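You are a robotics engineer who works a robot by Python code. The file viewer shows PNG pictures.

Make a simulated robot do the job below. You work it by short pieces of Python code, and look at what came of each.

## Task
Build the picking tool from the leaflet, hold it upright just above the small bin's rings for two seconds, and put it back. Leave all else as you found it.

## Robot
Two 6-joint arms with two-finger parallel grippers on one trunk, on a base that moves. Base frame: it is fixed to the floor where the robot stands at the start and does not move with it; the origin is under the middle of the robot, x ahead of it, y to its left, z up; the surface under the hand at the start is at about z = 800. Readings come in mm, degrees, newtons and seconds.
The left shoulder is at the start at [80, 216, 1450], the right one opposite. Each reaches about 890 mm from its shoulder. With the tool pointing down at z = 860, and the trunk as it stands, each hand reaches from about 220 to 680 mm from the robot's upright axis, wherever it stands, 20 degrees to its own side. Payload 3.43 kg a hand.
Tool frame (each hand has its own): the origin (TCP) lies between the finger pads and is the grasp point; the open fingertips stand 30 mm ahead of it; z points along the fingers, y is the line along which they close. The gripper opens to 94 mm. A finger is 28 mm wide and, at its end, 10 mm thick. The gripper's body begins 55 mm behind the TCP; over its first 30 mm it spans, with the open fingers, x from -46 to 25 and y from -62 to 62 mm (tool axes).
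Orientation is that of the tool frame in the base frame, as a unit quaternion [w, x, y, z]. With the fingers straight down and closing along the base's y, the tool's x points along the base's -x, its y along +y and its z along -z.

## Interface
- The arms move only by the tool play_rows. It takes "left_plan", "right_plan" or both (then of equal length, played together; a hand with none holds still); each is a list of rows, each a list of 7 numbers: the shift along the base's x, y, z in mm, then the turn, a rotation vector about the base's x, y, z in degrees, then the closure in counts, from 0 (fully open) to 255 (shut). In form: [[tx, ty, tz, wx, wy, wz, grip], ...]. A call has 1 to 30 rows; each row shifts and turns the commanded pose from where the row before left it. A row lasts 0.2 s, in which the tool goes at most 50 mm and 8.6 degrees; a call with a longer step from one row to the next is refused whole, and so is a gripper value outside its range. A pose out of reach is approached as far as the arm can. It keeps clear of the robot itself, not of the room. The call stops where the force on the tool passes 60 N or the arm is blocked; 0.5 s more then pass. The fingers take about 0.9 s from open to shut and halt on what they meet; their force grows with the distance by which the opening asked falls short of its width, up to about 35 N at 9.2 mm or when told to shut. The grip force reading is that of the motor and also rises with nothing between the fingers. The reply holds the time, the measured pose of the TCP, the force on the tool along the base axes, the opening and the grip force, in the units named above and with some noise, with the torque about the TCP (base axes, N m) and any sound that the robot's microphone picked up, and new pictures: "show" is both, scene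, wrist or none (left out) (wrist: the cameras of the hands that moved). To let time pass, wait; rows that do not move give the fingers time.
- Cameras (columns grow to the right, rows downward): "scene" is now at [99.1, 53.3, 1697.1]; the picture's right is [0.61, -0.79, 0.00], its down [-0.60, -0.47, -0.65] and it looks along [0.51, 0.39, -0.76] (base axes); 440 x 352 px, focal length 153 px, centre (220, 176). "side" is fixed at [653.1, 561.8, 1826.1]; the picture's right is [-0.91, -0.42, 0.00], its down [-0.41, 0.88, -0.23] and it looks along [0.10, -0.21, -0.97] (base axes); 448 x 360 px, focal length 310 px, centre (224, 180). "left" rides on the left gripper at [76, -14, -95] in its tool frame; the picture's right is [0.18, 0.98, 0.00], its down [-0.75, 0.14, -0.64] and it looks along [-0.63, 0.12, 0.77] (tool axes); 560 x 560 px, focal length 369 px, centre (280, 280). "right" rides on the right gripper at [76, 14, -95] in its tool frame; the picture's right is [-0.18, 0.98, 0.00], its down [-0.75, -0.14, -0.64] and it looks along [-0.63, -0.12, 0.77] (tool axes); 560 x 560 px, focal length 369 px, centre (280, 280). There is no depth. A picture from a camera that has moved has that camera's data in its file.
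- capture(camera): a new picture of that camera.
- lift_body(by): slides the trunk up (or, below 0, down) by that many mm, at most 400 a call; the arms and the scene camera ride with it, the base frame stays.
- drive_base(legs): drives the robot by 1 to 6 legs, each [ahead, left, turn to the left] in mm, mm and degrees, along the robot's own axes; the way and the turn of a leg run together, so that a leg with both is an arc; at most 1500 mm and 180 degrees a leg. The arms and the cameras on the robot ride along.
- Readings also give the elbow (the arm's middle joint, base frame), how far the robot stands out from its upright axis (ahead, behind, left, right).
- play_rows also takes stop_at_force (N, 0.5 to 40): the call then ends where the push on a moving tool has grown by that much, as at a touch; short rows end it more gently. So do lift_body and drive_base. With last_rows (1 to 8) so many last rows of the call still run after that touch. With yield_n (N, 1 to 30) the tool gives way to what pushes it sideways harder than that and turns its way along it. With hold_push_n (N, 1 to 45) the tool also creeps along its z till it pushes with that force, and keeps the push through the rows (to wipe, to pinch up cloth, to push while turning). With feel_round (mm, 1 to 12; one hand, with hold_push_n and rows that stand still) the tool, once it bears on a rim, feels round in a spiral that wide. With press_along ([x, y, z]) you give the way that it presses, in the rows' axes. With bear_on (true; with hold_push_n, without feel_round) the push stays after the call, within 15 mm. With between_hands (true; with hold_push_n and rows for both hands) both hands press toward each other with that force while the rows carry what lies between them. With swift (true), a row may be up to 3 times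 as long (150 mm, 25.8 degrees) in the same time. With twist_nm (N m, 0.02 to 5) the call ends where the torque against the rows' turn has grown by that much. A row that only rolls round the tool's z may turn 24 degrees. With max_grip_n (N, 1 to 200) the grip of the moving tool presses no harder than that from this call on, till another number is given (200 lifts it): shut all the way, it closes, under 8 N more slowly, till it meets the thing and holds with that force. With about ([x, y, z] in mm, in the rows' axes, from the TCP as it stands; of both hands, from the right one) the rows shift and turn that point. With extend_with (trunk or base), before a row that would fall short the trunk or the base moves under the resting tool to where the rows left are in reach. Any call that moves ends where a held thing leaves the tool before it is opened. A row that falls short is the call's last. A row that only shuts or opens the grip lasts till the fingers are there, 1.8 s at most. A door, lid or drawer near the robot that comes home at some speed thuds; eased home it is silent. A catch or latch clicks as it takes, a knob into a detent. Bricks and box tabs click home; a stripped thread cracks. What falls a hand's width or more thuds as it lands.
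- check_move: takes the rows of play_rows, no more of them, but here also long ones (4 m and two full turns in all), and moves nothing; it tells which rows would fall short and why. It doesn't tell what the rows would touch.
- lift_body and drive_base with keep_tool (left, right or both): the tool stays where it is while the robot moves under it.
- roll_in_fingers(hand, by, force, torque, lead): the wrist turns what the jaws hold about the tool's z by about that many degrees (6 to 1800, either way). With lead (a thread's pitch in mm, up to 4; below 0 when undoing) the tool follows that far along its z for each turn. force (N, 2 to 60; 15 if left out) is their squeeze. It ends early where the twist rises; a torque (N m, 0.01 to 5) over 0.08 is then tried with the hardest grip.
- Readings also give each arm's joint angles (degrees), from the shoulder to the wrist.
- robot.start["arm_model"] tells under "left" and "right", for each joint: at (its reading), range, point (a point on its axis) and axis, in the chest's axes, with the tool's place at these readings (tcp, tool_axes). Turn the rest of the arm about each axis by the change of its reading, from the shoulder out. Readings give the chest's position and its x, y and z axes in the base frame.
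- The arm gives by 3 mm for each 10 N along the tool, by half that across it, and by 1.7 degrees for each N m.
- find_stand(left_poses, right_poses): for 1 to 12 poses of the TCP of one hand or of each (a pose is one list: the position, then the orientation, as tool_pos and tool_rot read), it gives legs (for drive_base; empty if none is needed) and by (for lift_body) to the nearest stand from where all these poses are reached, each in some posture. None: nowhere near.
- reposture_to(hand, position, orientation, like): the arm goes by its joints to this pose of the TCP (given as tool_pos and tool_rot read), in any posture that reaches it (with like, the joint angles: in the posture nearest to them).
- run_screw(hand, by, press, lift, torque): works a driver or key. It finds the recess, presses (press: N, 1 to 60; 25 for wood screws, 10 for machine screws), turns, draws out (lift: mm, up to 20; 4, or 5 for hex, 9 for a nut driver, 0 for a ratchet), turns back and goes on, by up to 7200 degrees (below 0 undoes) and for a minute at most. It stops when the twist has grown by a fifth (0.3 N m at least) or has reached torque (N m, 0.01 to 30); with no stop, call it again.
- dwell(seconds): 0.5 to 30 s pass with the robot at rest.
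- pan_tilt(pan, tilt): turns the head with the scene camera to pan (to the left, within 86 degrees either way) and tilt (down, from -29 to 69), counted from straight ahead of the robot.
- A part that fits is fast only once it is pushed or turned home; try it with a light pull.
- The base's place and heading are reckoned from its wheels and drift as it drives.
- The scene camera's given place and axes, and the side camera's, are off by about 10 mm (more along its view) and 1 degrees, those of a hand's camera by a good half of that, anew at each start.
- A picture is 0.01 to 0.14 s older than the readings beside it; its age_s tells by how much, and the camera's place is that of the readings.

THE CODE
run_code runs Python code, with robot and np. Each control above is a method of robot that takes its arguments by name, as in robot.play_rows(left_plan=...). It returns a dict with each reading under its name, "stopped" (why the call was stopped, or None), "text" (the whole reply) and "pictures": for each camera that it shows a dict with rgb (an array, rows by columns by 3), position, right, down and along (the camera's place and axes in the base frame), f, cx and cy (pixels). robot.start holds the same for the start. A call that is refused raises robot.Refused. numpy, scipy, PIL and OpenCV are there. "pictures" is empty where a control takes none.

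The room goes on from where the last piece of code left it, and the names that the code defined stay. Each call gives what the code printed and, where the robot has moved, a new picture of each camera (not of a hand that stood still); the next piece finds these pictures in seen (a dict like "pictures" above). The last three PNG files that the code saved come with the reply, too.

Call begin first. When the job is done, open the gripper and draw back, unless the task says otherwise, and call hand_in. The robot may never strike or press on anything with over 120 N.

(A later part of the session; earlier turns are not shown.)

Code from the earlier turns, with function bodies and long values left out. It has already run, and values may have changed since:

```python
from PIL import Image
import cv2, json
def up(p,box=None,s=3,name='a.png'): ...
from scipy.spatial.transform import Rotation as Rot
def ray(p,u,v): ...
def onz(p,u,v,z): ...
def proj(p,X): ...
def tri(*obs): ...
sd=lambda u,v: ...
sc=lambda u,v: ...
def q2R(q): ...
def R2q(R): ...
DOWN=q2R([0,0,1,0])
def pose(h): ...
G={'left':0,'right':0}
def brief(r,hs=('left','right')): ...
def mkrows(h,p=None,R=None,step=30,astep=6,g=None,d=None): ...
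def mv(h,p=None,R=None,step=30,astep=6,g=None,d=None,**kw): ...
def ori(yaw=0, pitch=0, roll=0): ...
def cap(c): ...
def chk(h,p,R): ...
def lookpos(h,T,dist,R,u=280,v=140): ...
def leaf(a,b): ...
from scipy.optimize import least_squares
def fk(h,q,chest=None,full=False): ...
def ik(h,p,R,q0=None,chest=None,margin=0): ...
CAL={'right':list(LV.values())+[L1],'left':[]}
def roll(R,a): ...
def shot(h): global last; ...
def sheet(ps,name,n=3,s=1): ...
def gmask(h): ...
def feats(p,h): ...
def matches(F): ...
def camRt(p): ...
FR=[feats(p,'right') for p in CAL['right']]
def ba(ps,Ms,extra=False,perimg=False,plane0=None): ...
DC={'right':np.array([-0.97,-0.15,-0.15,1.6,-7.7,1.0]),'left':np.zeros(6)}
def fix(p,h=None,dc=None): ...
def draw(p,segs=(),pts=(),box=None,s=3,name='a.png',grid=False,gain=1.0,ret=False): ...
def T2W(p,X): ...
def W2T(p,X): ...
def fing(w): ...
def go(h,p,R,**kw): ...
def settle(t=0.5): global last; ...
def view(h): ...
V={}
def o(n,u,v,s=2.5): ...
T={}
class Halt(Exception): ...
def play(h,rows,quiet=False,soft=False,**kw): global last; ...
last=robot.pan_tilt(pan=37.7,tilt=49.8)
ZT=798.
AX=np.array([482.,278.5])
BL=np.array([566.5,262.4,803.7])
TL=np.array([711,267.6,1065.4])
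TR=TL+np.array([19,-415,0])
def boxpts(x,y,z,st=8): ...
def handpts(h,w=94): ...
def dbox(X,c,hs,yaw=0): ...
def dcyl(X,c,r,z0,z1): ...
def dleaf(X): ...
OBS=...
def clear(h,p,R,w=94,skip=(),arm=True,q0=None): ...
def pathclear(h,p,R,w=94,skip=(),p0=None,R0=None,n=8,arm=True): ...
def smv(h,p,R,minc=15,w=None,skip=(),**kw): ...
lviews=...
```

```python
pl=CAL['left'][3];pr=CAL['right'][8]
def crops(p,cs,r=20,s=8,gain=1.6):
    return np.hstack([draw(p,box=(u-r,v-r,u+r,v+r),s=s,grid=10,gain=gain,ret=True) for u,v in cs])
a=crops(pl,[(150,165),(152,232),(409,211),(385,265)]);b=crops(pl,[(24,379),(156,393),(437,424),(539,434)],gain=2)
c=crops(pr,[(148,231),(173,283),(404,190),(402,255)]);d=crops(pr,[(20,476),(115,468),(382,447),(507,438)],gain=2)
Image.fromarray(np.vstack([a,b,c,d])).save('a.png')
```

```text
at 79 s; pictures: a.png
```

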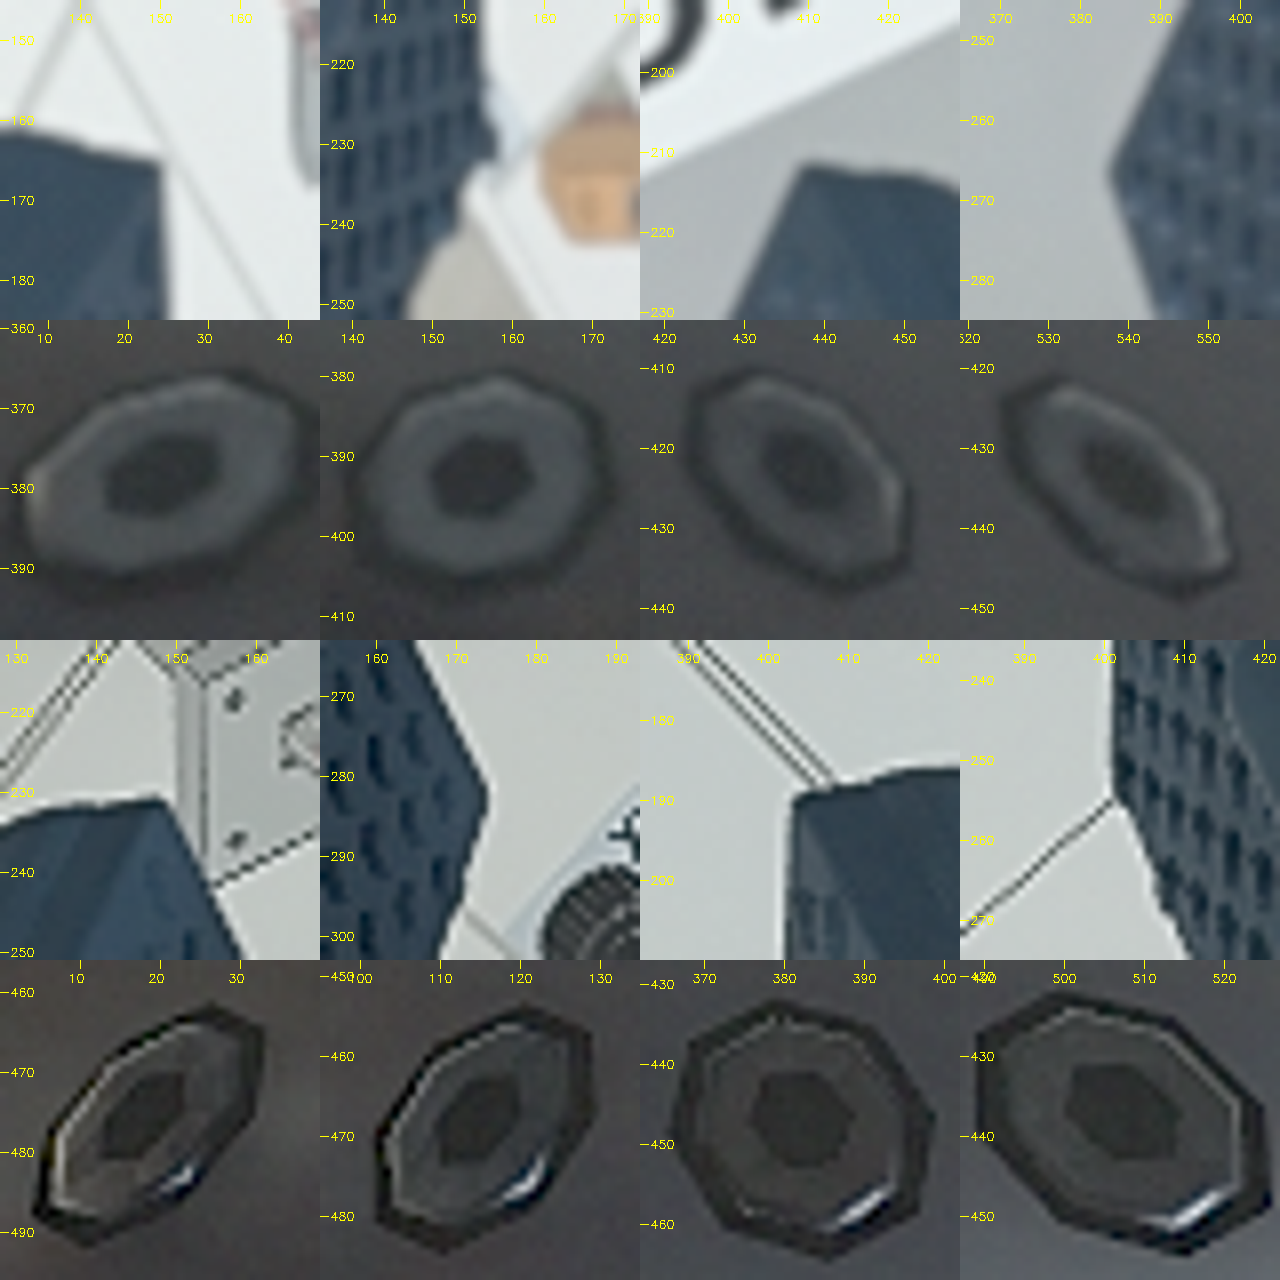

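```python
PS=CAL['right']+CAL['left']; HS=['right']*len(CAL['right'])+['left']*len(CAL['left'])
FA=FR+[feats(p,'left') for p in CAL['left']]; MA=matches(FA); print(len(MA),[(i,j) for i,j,a,b in MA if j>=13].__len__())
# nominal camera in tool frame
NOM={}
for h in('left','right'):
    Rs=[];ts=[]
    for p in CAL[h]:
        if 'tp' not in p: continue
        R_,t=camRt(p);Rt=q2R(p['tq']);Rs.append(Rt.inv()*Rot.from_matrix(R_));ts.append(Rt.inv().apply(t-p['tp']))
    NOM[h]=(Rot.concatenate(Rs).mean().as_matrix(),np.mean(ts,0));print(h,NOM[h][1],np.std(ts,0))
fo={'left':np.array([(150.2,165),(154,231),(409.2,211),(383.5,266.5),(24.2,378.8),(152.3+4,392.7),(437.3,424),(538.8,434.3)]),
    'right':np.array([(148.5,230.5),(174.2,283),(403.2,189.3),(401,254),(18,475.7),(115,468.3),(382.2,446.8),(507.4,436.9)])}
def ba2():
    base=[camRt(p) for p in PS]; n0=np.cross(TR-TL,BL-TL);n0/=np.linalg.norm(n0);c0=leaf(.5,.5)
    e1=(TR-TL)/np.linalg.norm(TR-TL);e2=np.cross(n0,e1);f=368.7
    def res(x,pr=False):
        D={'right':x[:6],'left':x[6:12]}
        n=n0+e1*x[12]/100+e2*x[13]/100;n/=np.linalg.norm(n);c=c0+n0*x[14]
        g=x[15:22]; Y=x[22:].reshape(-1,6); cams=[]
        for k,(R_,t) in enumerate(base):
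            d=D[HS[k]];Rr=R_@Rot.from_rotvec(np.radians(d[:3])).as_matrix();tt=t+R_@d[3:]
            cams.append((Rot.from_rotvec(np.radians(Y[k,:3])).as_matrix()@Rr,tt+Y[k,3:]))
        def bp(i,a):
            d=np.c_[(a+0.5-280)/f,np.ones(len(a))]@cams[i][0].T;o=cams[i][1]
            s=((c-o)@n)/(d@n); return o+d*s[:,None],s
        o=[]
        for i,j,a,b in MA:
            A,s1=bp(i,a[:25]);B,s2=bp(j,b[:25]); E=(A-B)*(f/((s1+s2)/2))[:,None]
            o.append(E@e1*.7);o.append(E@e2*.7)
        o.append((Y/np.array([.1]*3+[.8]*3)).ravel()*0.5)
        fx,fy,fz=14+g[0],47+g[1],30+g[2]; sx,y1,y2,sz=25+g[3],22+g[4],40+g[5],-70+g[6]
        X=np.array([(fx,-fy,fz),(-fx,-fy,fz),(fx,fy,fz),(-fx,fy,fz),(sx,-y2,sz),(sx,-y1,sz),(sx,y1,sz),(sx,y2,sz)])
        for h in D:
            R_,t=NOM[h];d=D[h];Rr=R_@Rot.from_rotvec(np.radians(d[:3])).as_matrix();tt=t+R_@d[3:]
            Z=(X-tt)@Rr; e=(280+f*Z[:,:2]/Z[:,2:]-fo[h]); o.append(e.ravel()*0.7)
            if pr: print(h,e.T)
        o.append(g[:3]/np.array([1,0.7,0.5]))
        return np.concatenate(o)
    x0=np.zeros(22+6*len(PS));x0[:6]=DC['right']
    s=least_squares(res,x0,loss='soft_l1',f_scale=0.7,max_nfev=25); res(s.x,True)
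    print('rms',np.sqrt(np.mean(s.fun**2)),s.x[:6],s.x[6:12],s.x[12:22]);print(s.x[22:].reshape(-1,6)); return s.x
xx=ba2()
```

```text
113 46
left [ 75.56 -13.85 -94.67] [0.8  0.89 0.59]
right [ 76.61  13.9  -94.8 ] [0.33 0.78 0.95]
right [[-0.22  0.37 -0.21 -0.23  0.21  0.07  0.02  0.01]
 [ 0.14  0.5   0.08 -2.64  0.11 -0.18  0.12  0.08]]
left [[ 0.6  -0.77  0.11 -0.72  0.15 -0.17 -0.06  0.33]
 [-0.19 -0.13  0.11  0.83 -0.2   0.23 -0.49  0.3 ]]
rms 0.2867509001553796 [-0.98 -0.07 -0.21  1.77 -7.76  1.55] [-0.23 -0.13 -0.28  0.76  0.93  2.98] [ 0.13  1.9   0.36 -0.3   0.51 -0.03 -0.55 -0.54 -0.89  6.67]
[[-0.01 -0.04  0.05  0.2  -0.23 -0.57]
 [-0.06 -0.   -0.01 -0.48  0.88 -0.14]
 [ 0.02 -0.04  0.01 -1.1  -0.09  1.19]
 [-0.01  0.   -0.05 -0.49 -0.4   0.63]
 [ 0.08  0.   -0.02  0.16 -0.71  0.25]
 [-0.02  0.06  0.   -1.97 -0.75 -0.71]
 [-0.03 -0.04  0.    0.1  -0.19 -0.1 ]
 [-0.02  0.01 -0.07 -0.21  0.22  1.55]
 [-0.06 -0.12  0.04 -0.03 -0.19  0.2 ]
 [ 0.06 -0.09  0.    1.3   0.12 -0.38]
 [ 0.07  0.03 -0.08 -0.11  0.66 -0.55]
 [ 0.   -0.01  0.01  0.4  -0.31  0.29]
 [ 0.01  0.02 -0.02  0.74  0.89 -0.56]
 [ 0.01  0.05 -0.02  0.38  0.48  0.01]
 [-0.09 -0.03  0.09  1.17 -0.58 -0.29]
 [ 0.06 -0.03  0.01 -0.31 -0.02 -0.5 ]
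 [ 0.07  0.06 -0.07 -0.27  0.34 -0.59]
 [-0.01 -0.01  0.01 -0.12 -0.04  0.49]
 [ 0.05  0.02  0.07  0.21  0.1   0.57]]
at 79 s; pictures: none, as the robot has not moved
```

```python
DC={'right':xx[:6].copy(),'left':xx[6:12].copy()}
for i in range(5):
    r=settle(0.5);p=robot.capture(camera='left')['pictures']['left']
    print(r['left_tool_pos'],r['left_tool_rot'],p['position'],p['along'].tolist(),r['chest position'],r['robot x, y, heading'])
for k,p in enumerate(PS):
    if 'tp' in p:
        R_,t=camRt(p);Rt=q2R(p['tq']); print(k,p['tp']+Rt.apply([76,14 if HS[k]=='right' else -14,-95])-t, xx[22:].reshape(-1,6)[k,3:])
```

```text
[573.7, 161.0, 1161.5] [0.147, -0.589, 0.772, -0.191] [ 523.2   96.  1250.8] [0.4116, 0.541, -0.7334] [0.5, 0.8, 1450.8] [1.2, 1.4, -0.2]
[573.6, 161.1, 1161.5] [0.147, -0.589, 0.772, -0.191] [ 523.2   96.1 1250.8] [0.4116, 0.541, -0.7334] [0.5, 0.8, 1450.8] [1.2, 1.4, -0.2]
[573.7, 161.1, 1161.5] [0.147, -0.589, 0.772, -0.191] [ 523.2   96.1 1250.8] [0.4116, 0.541, -0.7334] [0.5, 0.8, 1450.8] [1.2, 1.4, -0.2]
[573.6, 161.1, 1161.5] [0.147, -0.589, 0.772, -0.191] [ 523.2   96.1 1250.8] [0.4116, 0.541, -0.7334] [0.5, 0.8, 1450.8] [1.2, 1.4, -0.2]
[573.7, 161.1, 1161.5] [0.147, -0.589, 0.772, -0.191] [ 523.2   96.1 1250.8] [0.4116, 0.541, -0.7334] [0.5, 0.8, 1450.8] [1.2, 1.4, -0.2]
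7 [-0.62  0.52  1.9 ] [-0.21  0.22  1.55]
8 [ 0.23 -0.14  1.71] [-0.03 -0.19  0.2 ]
9 [ 0.38 -0.43 -0.03] [ 1.3   0.12 -0.38]
10 [-0.03 -1.51 -0.45] [-0.11  0.66 -0.55]
11 [ 0.23 -0.38  0.26] [ 0.4  -0.31  0.29]
12 [-0.15  0.85 -1.12] [ 0.74  0.89 -0.56]
13 [0.04 0.14 0.87] [0.38 0.48 0.01]
14 [ 1.32 -0.15 -0.05] [ 1.17 -0.58 -0.29]
15 [-0.2   1.56  0.  ] [-0.31 -0.02 -0.5 ]
16 [-2.08  0.65 -1.07] [-0.27  0.34 -0.59]
17 [-0.45  0.3  -0.31] [-0.12 -0.04  0.49]
18 [-0.5  -0.03  1.07] [0.21 0.1  0.57]
at 81 s; pictures: scene, side
```

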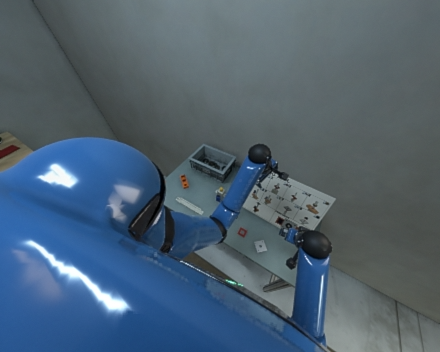

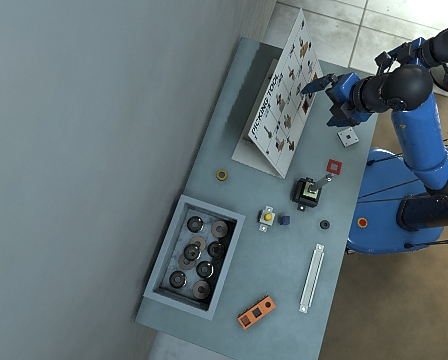

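```python
n0=np.cross(TR-TL,BL-TL);n0/=np.linalg.norm(n0);e1=(TR-TL)/np.linalg.norm(TR-TL);e2=np.cross(n0,e1)
LN=n0+e1*xx[12]/100+e2*xx[13]/100;LN/=np.linalg.norm(LN);LC=leaf(.5,.5)+n0*xx[14]
smv('left',(548,223,1135),ori(-25,32),minc=40)
ref=view('left');g0=cv2.cvtColor(ref['rgb'],cv2.COLOR_RGB2GRAY)
m=gmask('left');m[:,395:]=0;m[262:]=0
pts=cv2.goodFeaturesToTrack(g0,200,0.02,6,mask=m)
X=[]
for u,v in pts[:,0]:
    o_,d=ray(ref,u+.5,v+.5);X.append(o_+d*((LC-o_)@LN)/(d@LN))
X=np.array(X)
cum=np.zeros(3);fk0=fk('left',last['left_joint angles'],(0,0,1450))[0]
for d in [(2,0,0),(0,2,0),(0,0,2),(-0.5,0,0),(0,-0.5,0),(0,0,-0.5),(-6,0,0),(0,-6,0),(4.5,4.5,-1.5)]:
    play('left',[list(d)+[0,0,0,0]],quiet=True);cum+=d;p=view('left')
    p2,st,_=cv2.calcOpticalFlowPyrLK(g0,cv2.cvtColor(p['rgb'],cv2.COLOR_RGB2GRAY),pts,None,winSize=(15,15))
    def res(x):
        q=dict(ref);q['position']=ref['position']+x;return (proj(q,X)-p2[:,0]-.5).ravel()
    s=least_squares(res,np.zeros(3),loss='soft_l1',f_scale=0.3)
    print('cmd',cum,'vis',s.x,'tool',p['tp']-ref['tp'],'cam',p['position']-ref['position'],'fk',fk('left',last['left_joint angles'],(0,0,1450))[0]-fk0)
```

```text
left pos [547.7, 222.4, 1134.1] rv [ -7.5 -31.  -24.6] F [-0.4, -0.3, 0.2] T [-0.01, 0.01, 0.02] w 93.9 gf 0.1
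cmd [2. 0. 0.] vis [ 1.71 -0.18 -0.24] tool [ 1.2 -0.9  0. ] cam [ 0.1 -0.8 -0. ] fk [ 1.55 -0.63  0.02]
cmd [2. 2. 0.] vis [ 1.46  2.   -0.63] tool [ 1.1  0.7 -0.4] cam [1.7 1.5 0.4] fk [ 1.52  2.32 -0.49]
cmd [2. 2. 2.] vis [0.9  1.56 1.97] tool [2.4 0.2 3.1] cam [0.5  1.31 2.  ] fk [0.84 1.24 2.71]
cmd [1.5 2.  2. ] vis [0.94 1.56 2.02] tool [2.4 0.2 3.2] cam [0.5  1.31 2.1 ] fk [0.84 1.24 2.71]
cmd [1.5 1.5 2. ] vis [0.33 0.97 1.66] tool [1.1 0.2 3. ] cam [-0.4  0.7  1.5] fk [0.6  0.68 2.58]
cmd [1.5 1.5 1.5] vis [0.3  0.97 1.68] tool [1.1 0.2 3.1] cam [-0.4  0.7  1.6] fk [0.6  0.68 2.58]
cmd [-4.5  1.5  1.5] vis [-5.19  1.68  2.12] tool [-4.1  1.8  2.1] cam [-5.5   0.91  3.1 ] fk [-5.39  1.77  2.68]
cmd [-4.5 -4.5  1.5] vis [-5.36 -4.12  2.38] tool [-5.  -4.6  2.9] cam [-7.2 -3.8  2.3] fk [-5.5  -3.93  2.86]
cmd [0. 0. 0.] vis [-0.52  0.43  0.89] tool [ 0.6 -0.7  1.6] cam [-1.3   0.61  1.01] fk [-0.22  0.53  1.72]
at 95 s; pictures: scene, left, side
```

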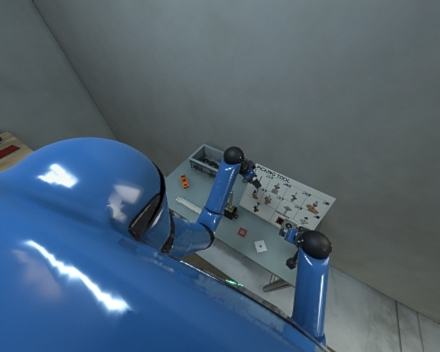

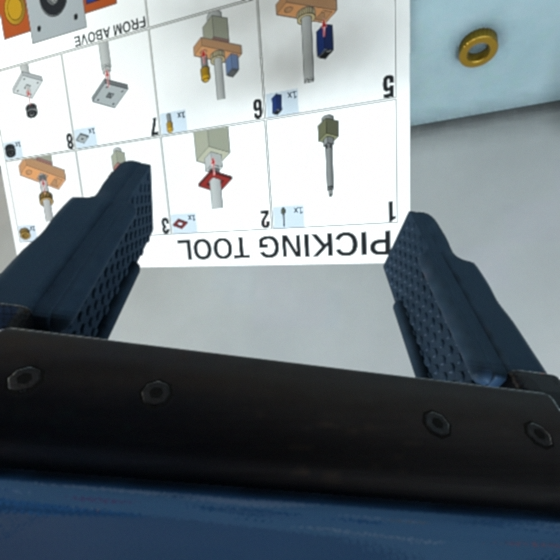

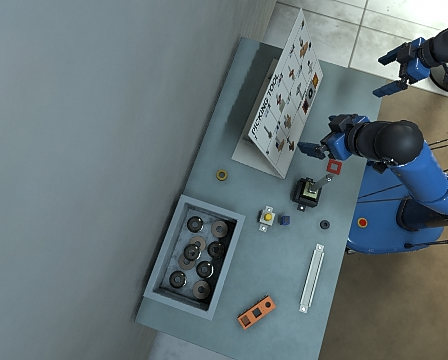

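```python
LOG={'left':[],'right':[]}
def chestz(r): return 1450.5+(58.0-r['trunk travel left (down, up)'][1])
def fkr(h,r): return fk(h,r[h+'_joint angles'],(0,0,chestz(r)))
def logit(h,r,P_=None):
    q=np.array(r[h+'_joint angles']);f,_=fkr(h,r)
    P_=np.array(r[h+'_tool_pos']) if P_ is None else P_
    e=P_-f
    if LOG[h] and any(np.abs(l[0]-q).max()<0.15 and np.abs(l[1]-e).max()<0.35 for l in LOG[h][-4:]): return
    LOG[h].append((q,e,chestz(r)))
def est(h,r=None):
    r=r or last; logit(h,r); f,Rf=fkr(h,r); q=np.array(r[h+'_joint angles'])
    Q=np.array([l[0] for l in LOG[h]]);E=np.array([l[1] for l in LOG[h]]);Z=np.array([l[2] for l in LOG[h]])
    w=np.exp(-(((Q-q)[:,:6]/np.array([20,20,1,20,40,40]))**2).sum(1)/2)*np.where(np.abs(Z-chestz(r))<1.5,1,0.1)+1e-3
    return f+(E*w[:,None]).sum(0)/w.sum(),q2R(r[h+'_tool_rot'])
CMD={h:est(h) for h in LOG}
def pose(h): return CMD[h]
def play(h,rows,quiet=False,soft=False,free=True,**kw):
    global last
    for i in range(0,len(rows),30):
        rr=rows[i:i+30]
        last=robot.play_rows(**{h+'_plan':rr},**kw)
        G[h]=rr[-1][6]
        short='out of reach' in last['text']
        pe,Re=est(h)
        if last['stopped'] or short or any(k in kw for k in('yield_n','hold_push_n','about','last_rows')): CMD[h]=(pe,Re)
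        else:
            p,R=CMD[h]
            for r_ in rr: p=p+np.array(r_[:3]);R=Rot.from_rotvec(r_[3:6],degrees=True)*R
            if np.linalg.norm(last[h+'_wrist_force'])<2.5 and free:
                k=0.25 if np.linalg.norm(pe-p)<2.5 else 1
                p=p+k*(pe-p); rv=(Re*R.inv()).as_rotvec(); R=Rot.from_rotvec(rv*(0.25 if np.linalg.norm(rv)<0.015 else 1))*R
            CMD[h]=(p,R)
        if last['stopped'] or short: break
    if not quiet or last['stopped'] or short: brief(last,(h,))
    if (short or (last['stopped'] and 'stop_at_force' not in kw and 'twist_nm' not in kw)) and not soft: raise Halt(last['text'])
    return last
def brief(r,hs=('left','right')):
    for h in hs:
        R=q2R(r[h+'_tool_rot']); e=(R*DOWN.inv()).as_euler('ZYX',degrees=True)
        print(h,'est',np.round(est(h,r)[0],1),'ypr',np.round(e*[1,-1,1],1),'F',r[h+'_wrist_force'],'T',r[h+'_ft_torque'],'w',r[h+'_grip_width'],'gf',r[h+'_gripper_force'])
    if r.get('stopped'): print('STOPPED',r['stopped'])
    for l in r['text'].split('\n'):
        if any(k in l.lower() for k in ['sound','heard','click','thud','short','mean','crack']): print('  >>',l)
def camT(h):
    R_,t=NOM[h];d=DC[h];return R_@Rot.from_rotvec(np.radians(d[:3])).as_matrix(),t+R_@d[3:]
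def view(h,wait=0.5):
    if wait: settle(wait)
    p=shot(h); R_,t=camRt(p); Rt=Rot.from_matrix(R_@NOM[h][0].T)
    logit(h,last,t-Rt.apply(NOM[h][1]))
    pe,_=est(h); Rc,tc=camT(h); Rw=Rt.as_matrix()@Rc
    p.update(tp=pe,tq=R2q(Rt),position=pe+Rt.apply(tc),right=Rw[:,0],down=Rw[:,1],along=Rw[:,2]); return p
smv('left',(600,380,1120),ori(-10,25))
smv('left',(740,370,1000),ori(0,15)); V['brass1']=view('left')
smv('left',(690,560,1060),ori(15,15)); V['bin1']=view('left')
smv('left',(570,420,950),ori(0,5)); V['lamp1']=view('left')
for n,f in zip(['brass1','bin1','lamp1'],'abc'): draw(V[n],box=(0,0,560,380),s=2.5,name=f+'.png')
```

```text
left est [ 598.4  380.5 1119.4] ypr [-10.  25.  -0.] F [1.0, 0.4, 0.5] T [-0.01, 0.02, 0.01] w 93.9 gf 0.0
left est [739.4 370.2 999.5] ypr [-0.  14.9  0.2] F [0.1, -0.9, -0.2] T [0.0, -0.04, -0.04] w 93.9 gf 0.1
left est [ 688.2  558.1 1057.7] ypr [15.1 15.1 -0.4] F [0.1, -0.9, 0.1] T [0.01, -0.02, -0.01] w 93.9 gf 0.0
left est [567.8 419.  952.2] ypr [0.3 4.9 0.3] F [0.3, 0.1, -0.2] T [-0.02, 0.01, 0.01] w 93.9 gf 0.1
at 104 s; pictures: scene, left, side, a.png, b.png, c.png
```

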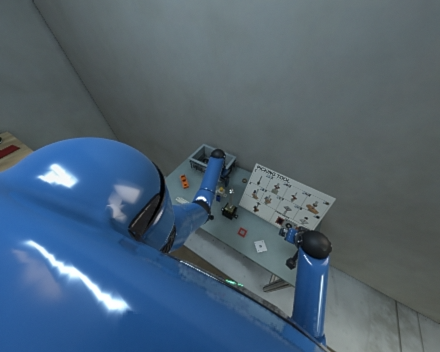

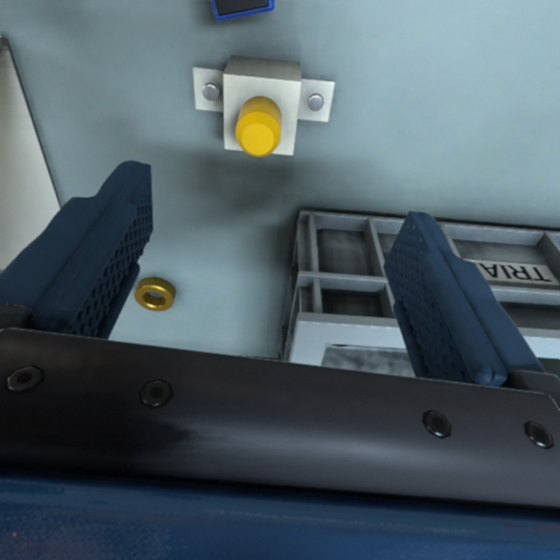

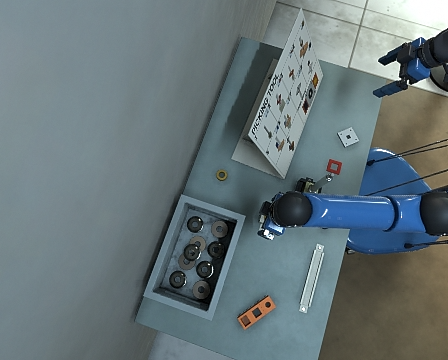

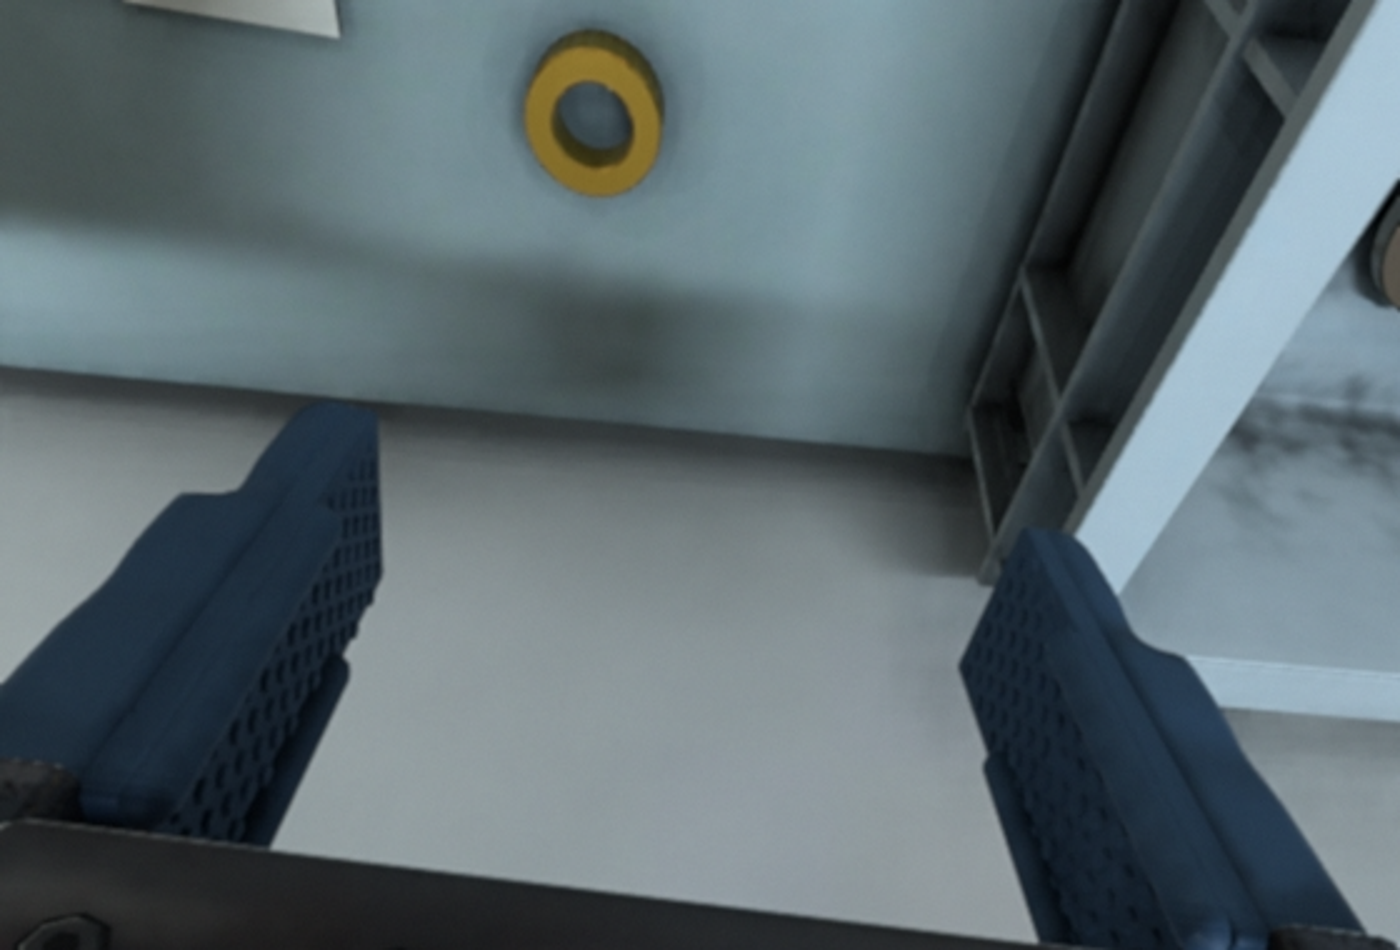

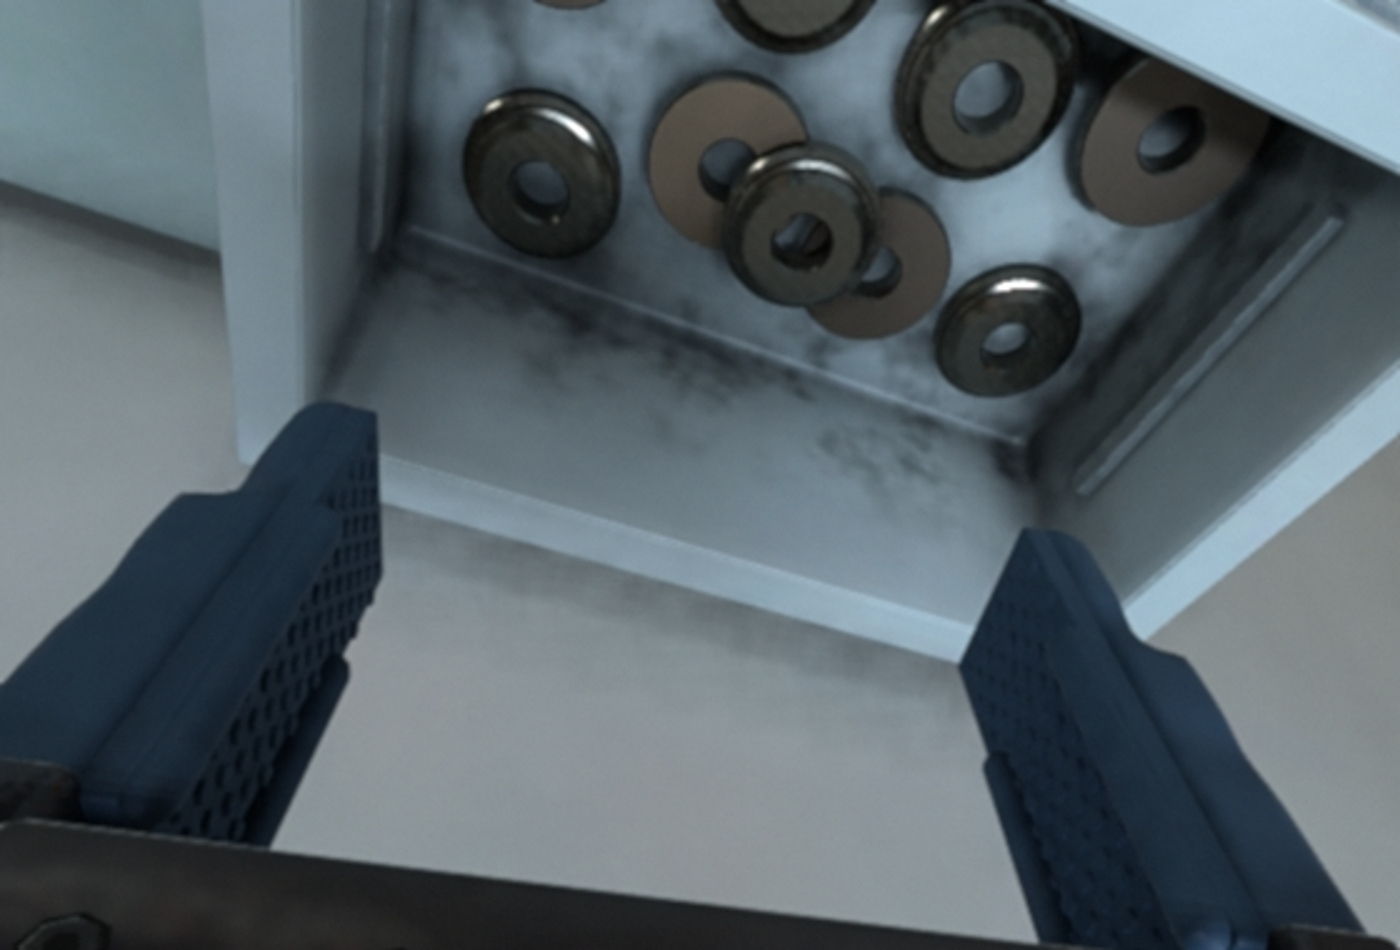

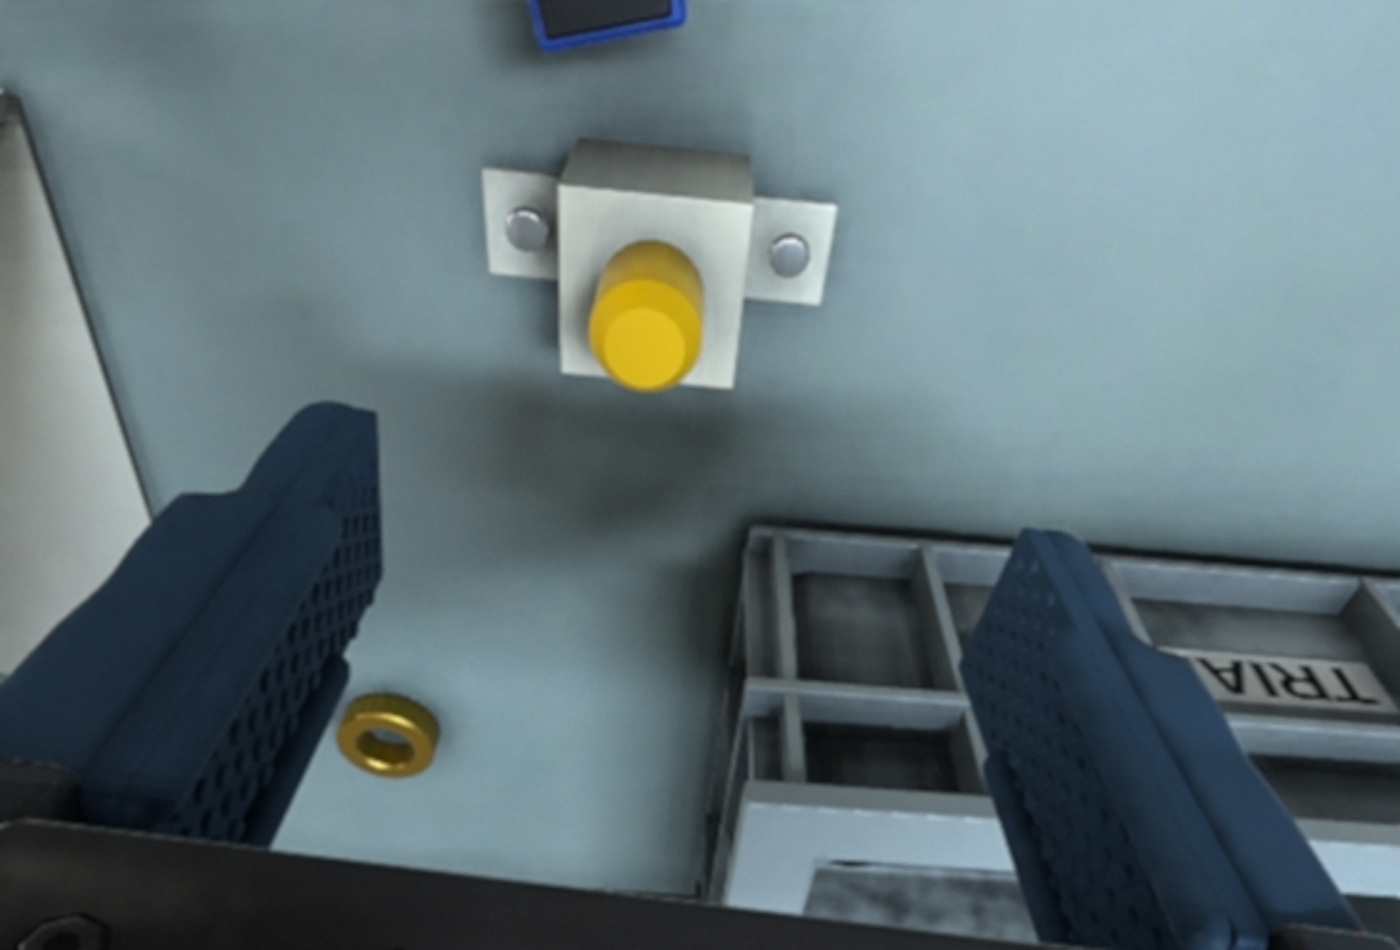

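```python
smv('left',(510,410,950),ori(-5,5)); V['blue1']=view('left')
smv('left',(470,600,950),ori(20,10)); V['or0']=view('left')
smv('left',(490,680,920),ori(40,0)); V['or1']=view('left')
for n,f in zip(['blue1','or0','or1'],'abc'): draw(V[n],box=(0,0,560,380),s=2.5,name=f+'.png')
```

```text
left est [512.  411.1 947.4] ypr [-4.8  5.3 -0.1] F [-0.5, 0.6, -0.2] T [0.01, 0.0, -0.02] w 93.9 gf 0.0
left est [470.6 600.8 949.8] ypr [19.8 10.1  0.2] F [0.5, -0.7, 0.0] T [0.02, 0.02, -0.01] w 93.9 gf 0.0
Traceback (most recent call last):
  File "code26", line 4, in <module>
    smv('left',(490,680,920),ori(40,0)); V['or1']=view('left')
    ~~~^^^^^^^^^^^^^^^^^^^^^^^^^^^^^^^^
  File "code18", line 52, in smv
    if c[0]<minc: raise Halt('clearance %s'%(c,))
                  ^^^^^^^^^^^^^^^^^^^^^^^^^^^^^^^
Halt: clearance (-10.491288857515144, 'IK', 'fail', np.float64(1.0))
at 108 s; pictures: scene, left, side
```

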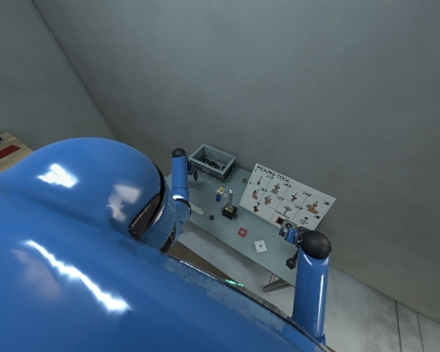

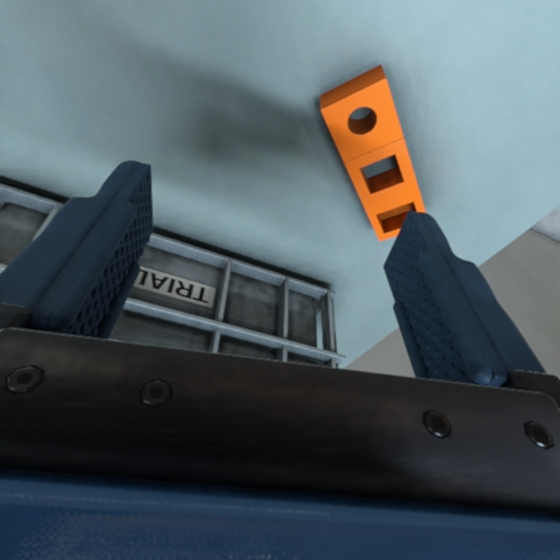

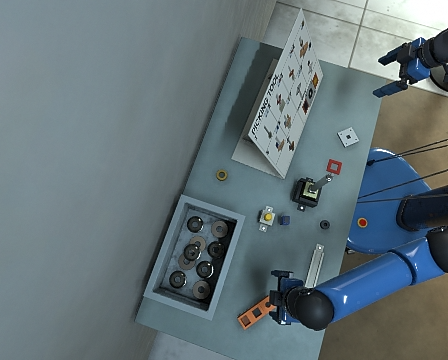

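```python
smv('left',(490,685,925),ori(45,14)); V['or1']=view('left')
for n,f in zip(['blue1','or0','or1'],'abc'): draw(V[n],box=(0,0,560,380),s=2.5,name=f+'.png')
```

```text
left est [489.9 685.5 926.3] ypr [44.9 13.9  0.2] F [0.0, 0.3, 0.5] T [0.07, 0.01, 0.0] w 93.9 gf 0.1
at 110 s; pictures: scene, left, side, a.png, b.png, c.png
```

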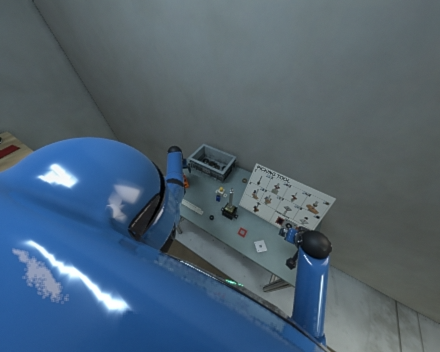

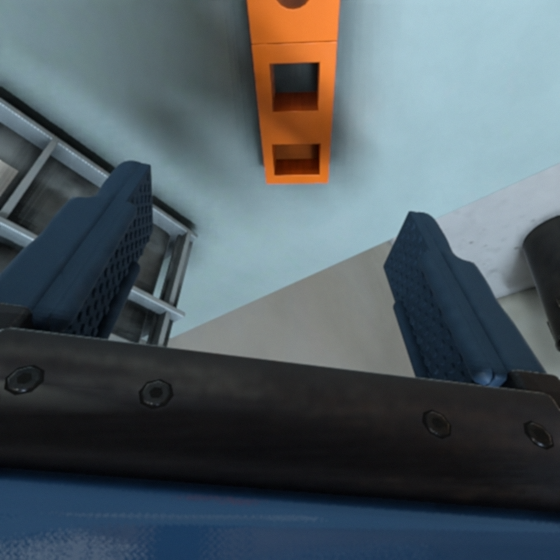

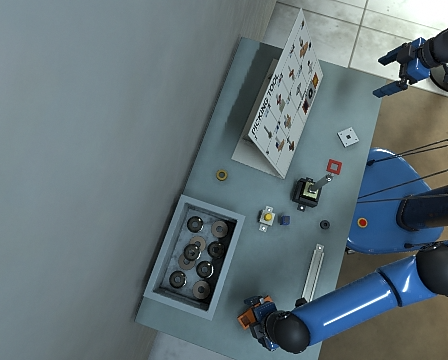

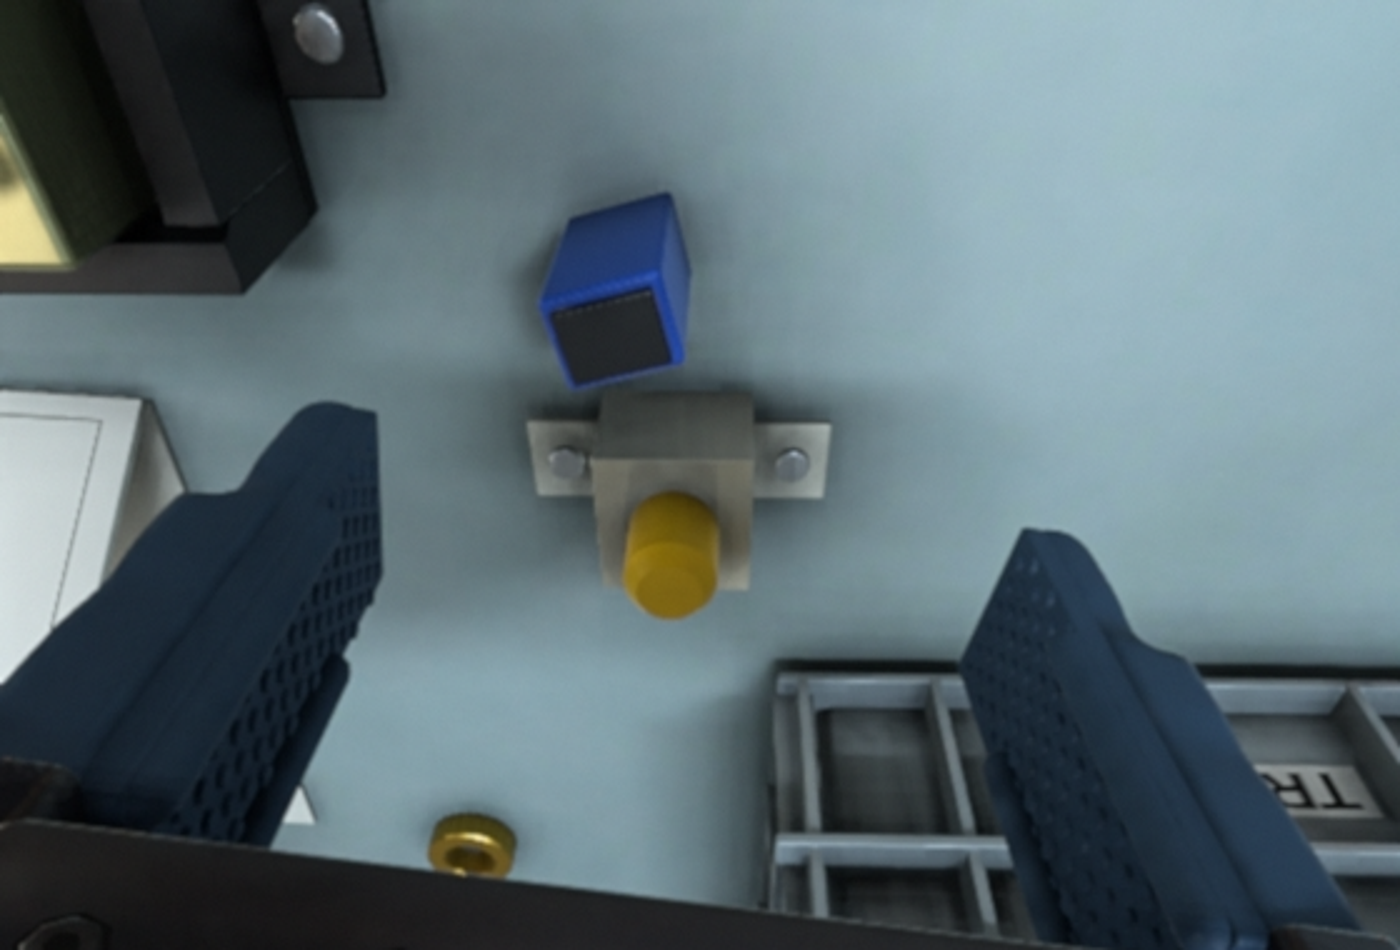

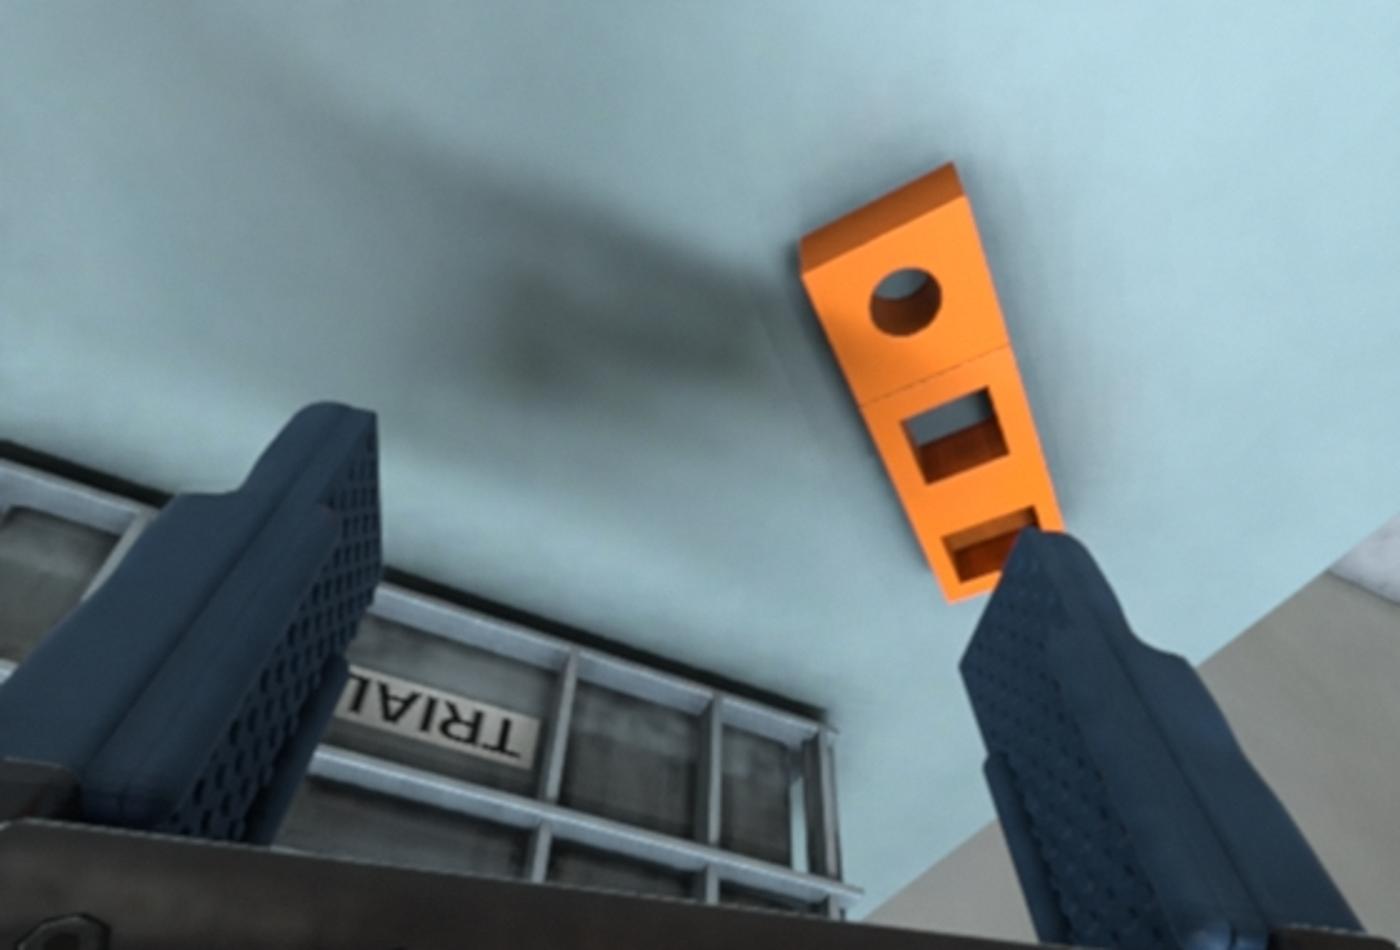

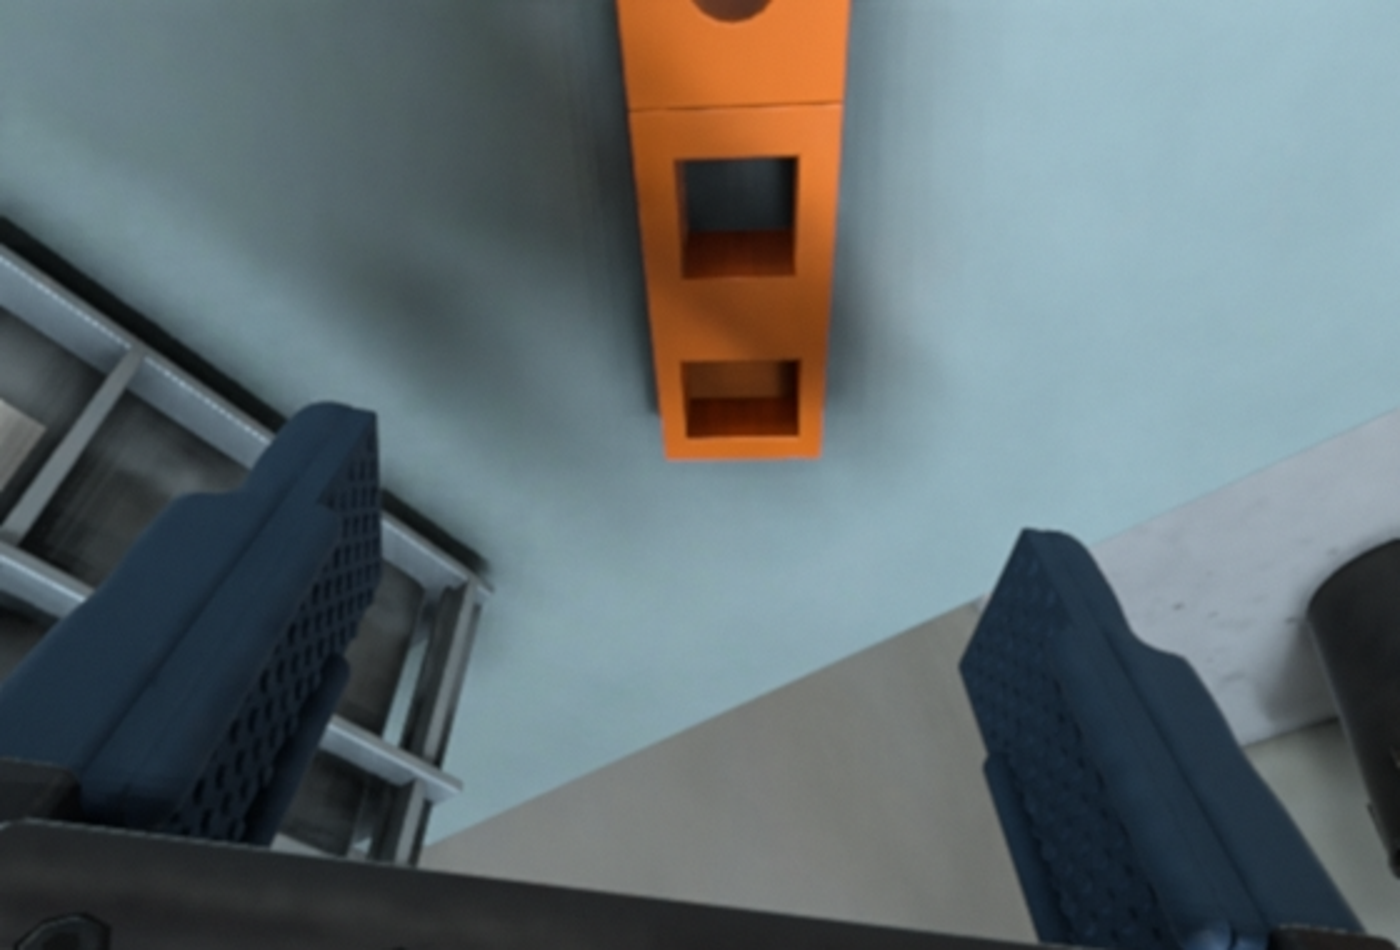

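```python
for n in ['plate1','red1','hold1','top1','top2','hold2']: pass
def tr(n,*obs):
    T[n],e=tri(*obs);print(n,T[n],e)
tr('sq1',o('or0',899,421),o('or1',674,160));tr('sq2',o('or0',989,387),o('or1',801,155));tr('sq3',o('or0',1009,454),o('or1',796,274));tr('sq4',o('or0',927,485),o('or1',681,279))
tr('pk1',o('or0',941,537),o('or1',680,361));tr('pk2',o('or0',1035,506),o('or1',802,359));tr('pk4',o('or0',960,583),o('or1',686,438));tr('e4',o('or0',950,603),o('or1',666,461))
z=816
for n,a in [('e1',o('or0',803,275)),('e2',o('or0',966,196)),('e3',o('or1',821,457)),('e4',o('or1',666,461)),('rh',o('or0',905,301)),('rhl',o('or0',870,308)),('rhr',o('or0',942,294))]: print(n,onz(*a,z))
print('bottom',onz(*o('or0',952,162),798),onz(*o('or0',802,238),798))
tr('brass',o('brass1',594,122),o('lamp1',386,745),o('blue1',472,857))
print([onz(*o('brass1',u,v),810) for u,v in[(525,120),(663,122),(554,122),(634,124)]])
tr('lamp',o('lamp1',644,347),o('blue1',669,591))
tr('lamp blk',o('lamp1',558,184),o('blue1',592,459));tr('lamp blk',o('lamp1',753,204),o('blue1',754,460))
tr('blue c',o('lamp1',543,53),o('blue1',574,390));tr('blue c',o('lamp1',686,25),o('blue1',685,364))
print([onz(*o('blue1',u,v),849) for u,v in[(540,303),(660,272),(685,364),(574,390)]])
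print('red',[onz(*o('red1',u,v),802) for u,v in[(629,190),(878,107),(912,351),(700,411),(702,232),(829,192),(850,318),(735,351)]])
```

```text
sq1 [489.36 668.01 815.94] [0.2, 0.2]
sq2 [468.41 678.87 819.66] [0.3, 0.3]
sq3 [481.22 699.16 816.99] [0.4, 0.4]
sq4 [502.21 688.58 814.37] [0.1, 0.1]
pk1 [512.67 702.77 817.17] [0.0, 0.0]
pk2 [488.66 715.13 820.38] [0.2, 0.2]
pk4 [525.91 723.19 812.97] [0.1, 0.1]
e4 [534.16 726.3  813.08] [0.1, 0.1]
e1 [471.04 624.14 816.  ]
e2 [438.8  644.16 816.  ]
e3 [499.47 744.11 816.  ]
e4 [532.61 724.44 816.  ]
rh [463.63 648.16 816.  ]
rhl [469.24 642.23 816.  ]
rhr [457.85 654.39 816.  ]
bottom [438.87 643.6  798.  ] [470.4  624.22 798.  ]
brass [760.27 336.91 809.97] [0.3, 0.8, 0.6]
[array([763.41, 319.34, 810.  ]), array([756.69, 354.9 , 810.  ]), array([762.38, 326.86, 810.  ]), array([758.68, 347.53, 810.  ])]
lamp [569.25 407.55 858.67] [0.4, 0.4]
lamp blk [550.72 385.87 833.6 ] [0.6, 0.6]
lamp blk [546.85 425.36 832.82] [0.5, 0.5]
blue c [526.56 382.86 846.44] [0.6, 0.6]
blue c [517.75 406.33 847.01] [0.5, 0.5]
[array([507.48, 376.96, 849.  ]), array([498.9 , 400.29, 849.  ]), array([516.8 , 406.77, 849.  ]), array([525.18, 383.79, 849.  ])]
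red [array([408.46, 125.21, 802.  ]), array([403.97, 168.51, 802.  ]), array([447.31, 173.23, 802.  ]), array([451.96, 129.7 , 802.  ]), array([417.64, 136.45, 802.  ]), array([415.33, 159.48, 802.  ]), array([438.36, 161.6 , 802.  ]), array([440.64, 138.83, 802.  ])]
at 110 s; pictures: none, as the robot has not moved
```

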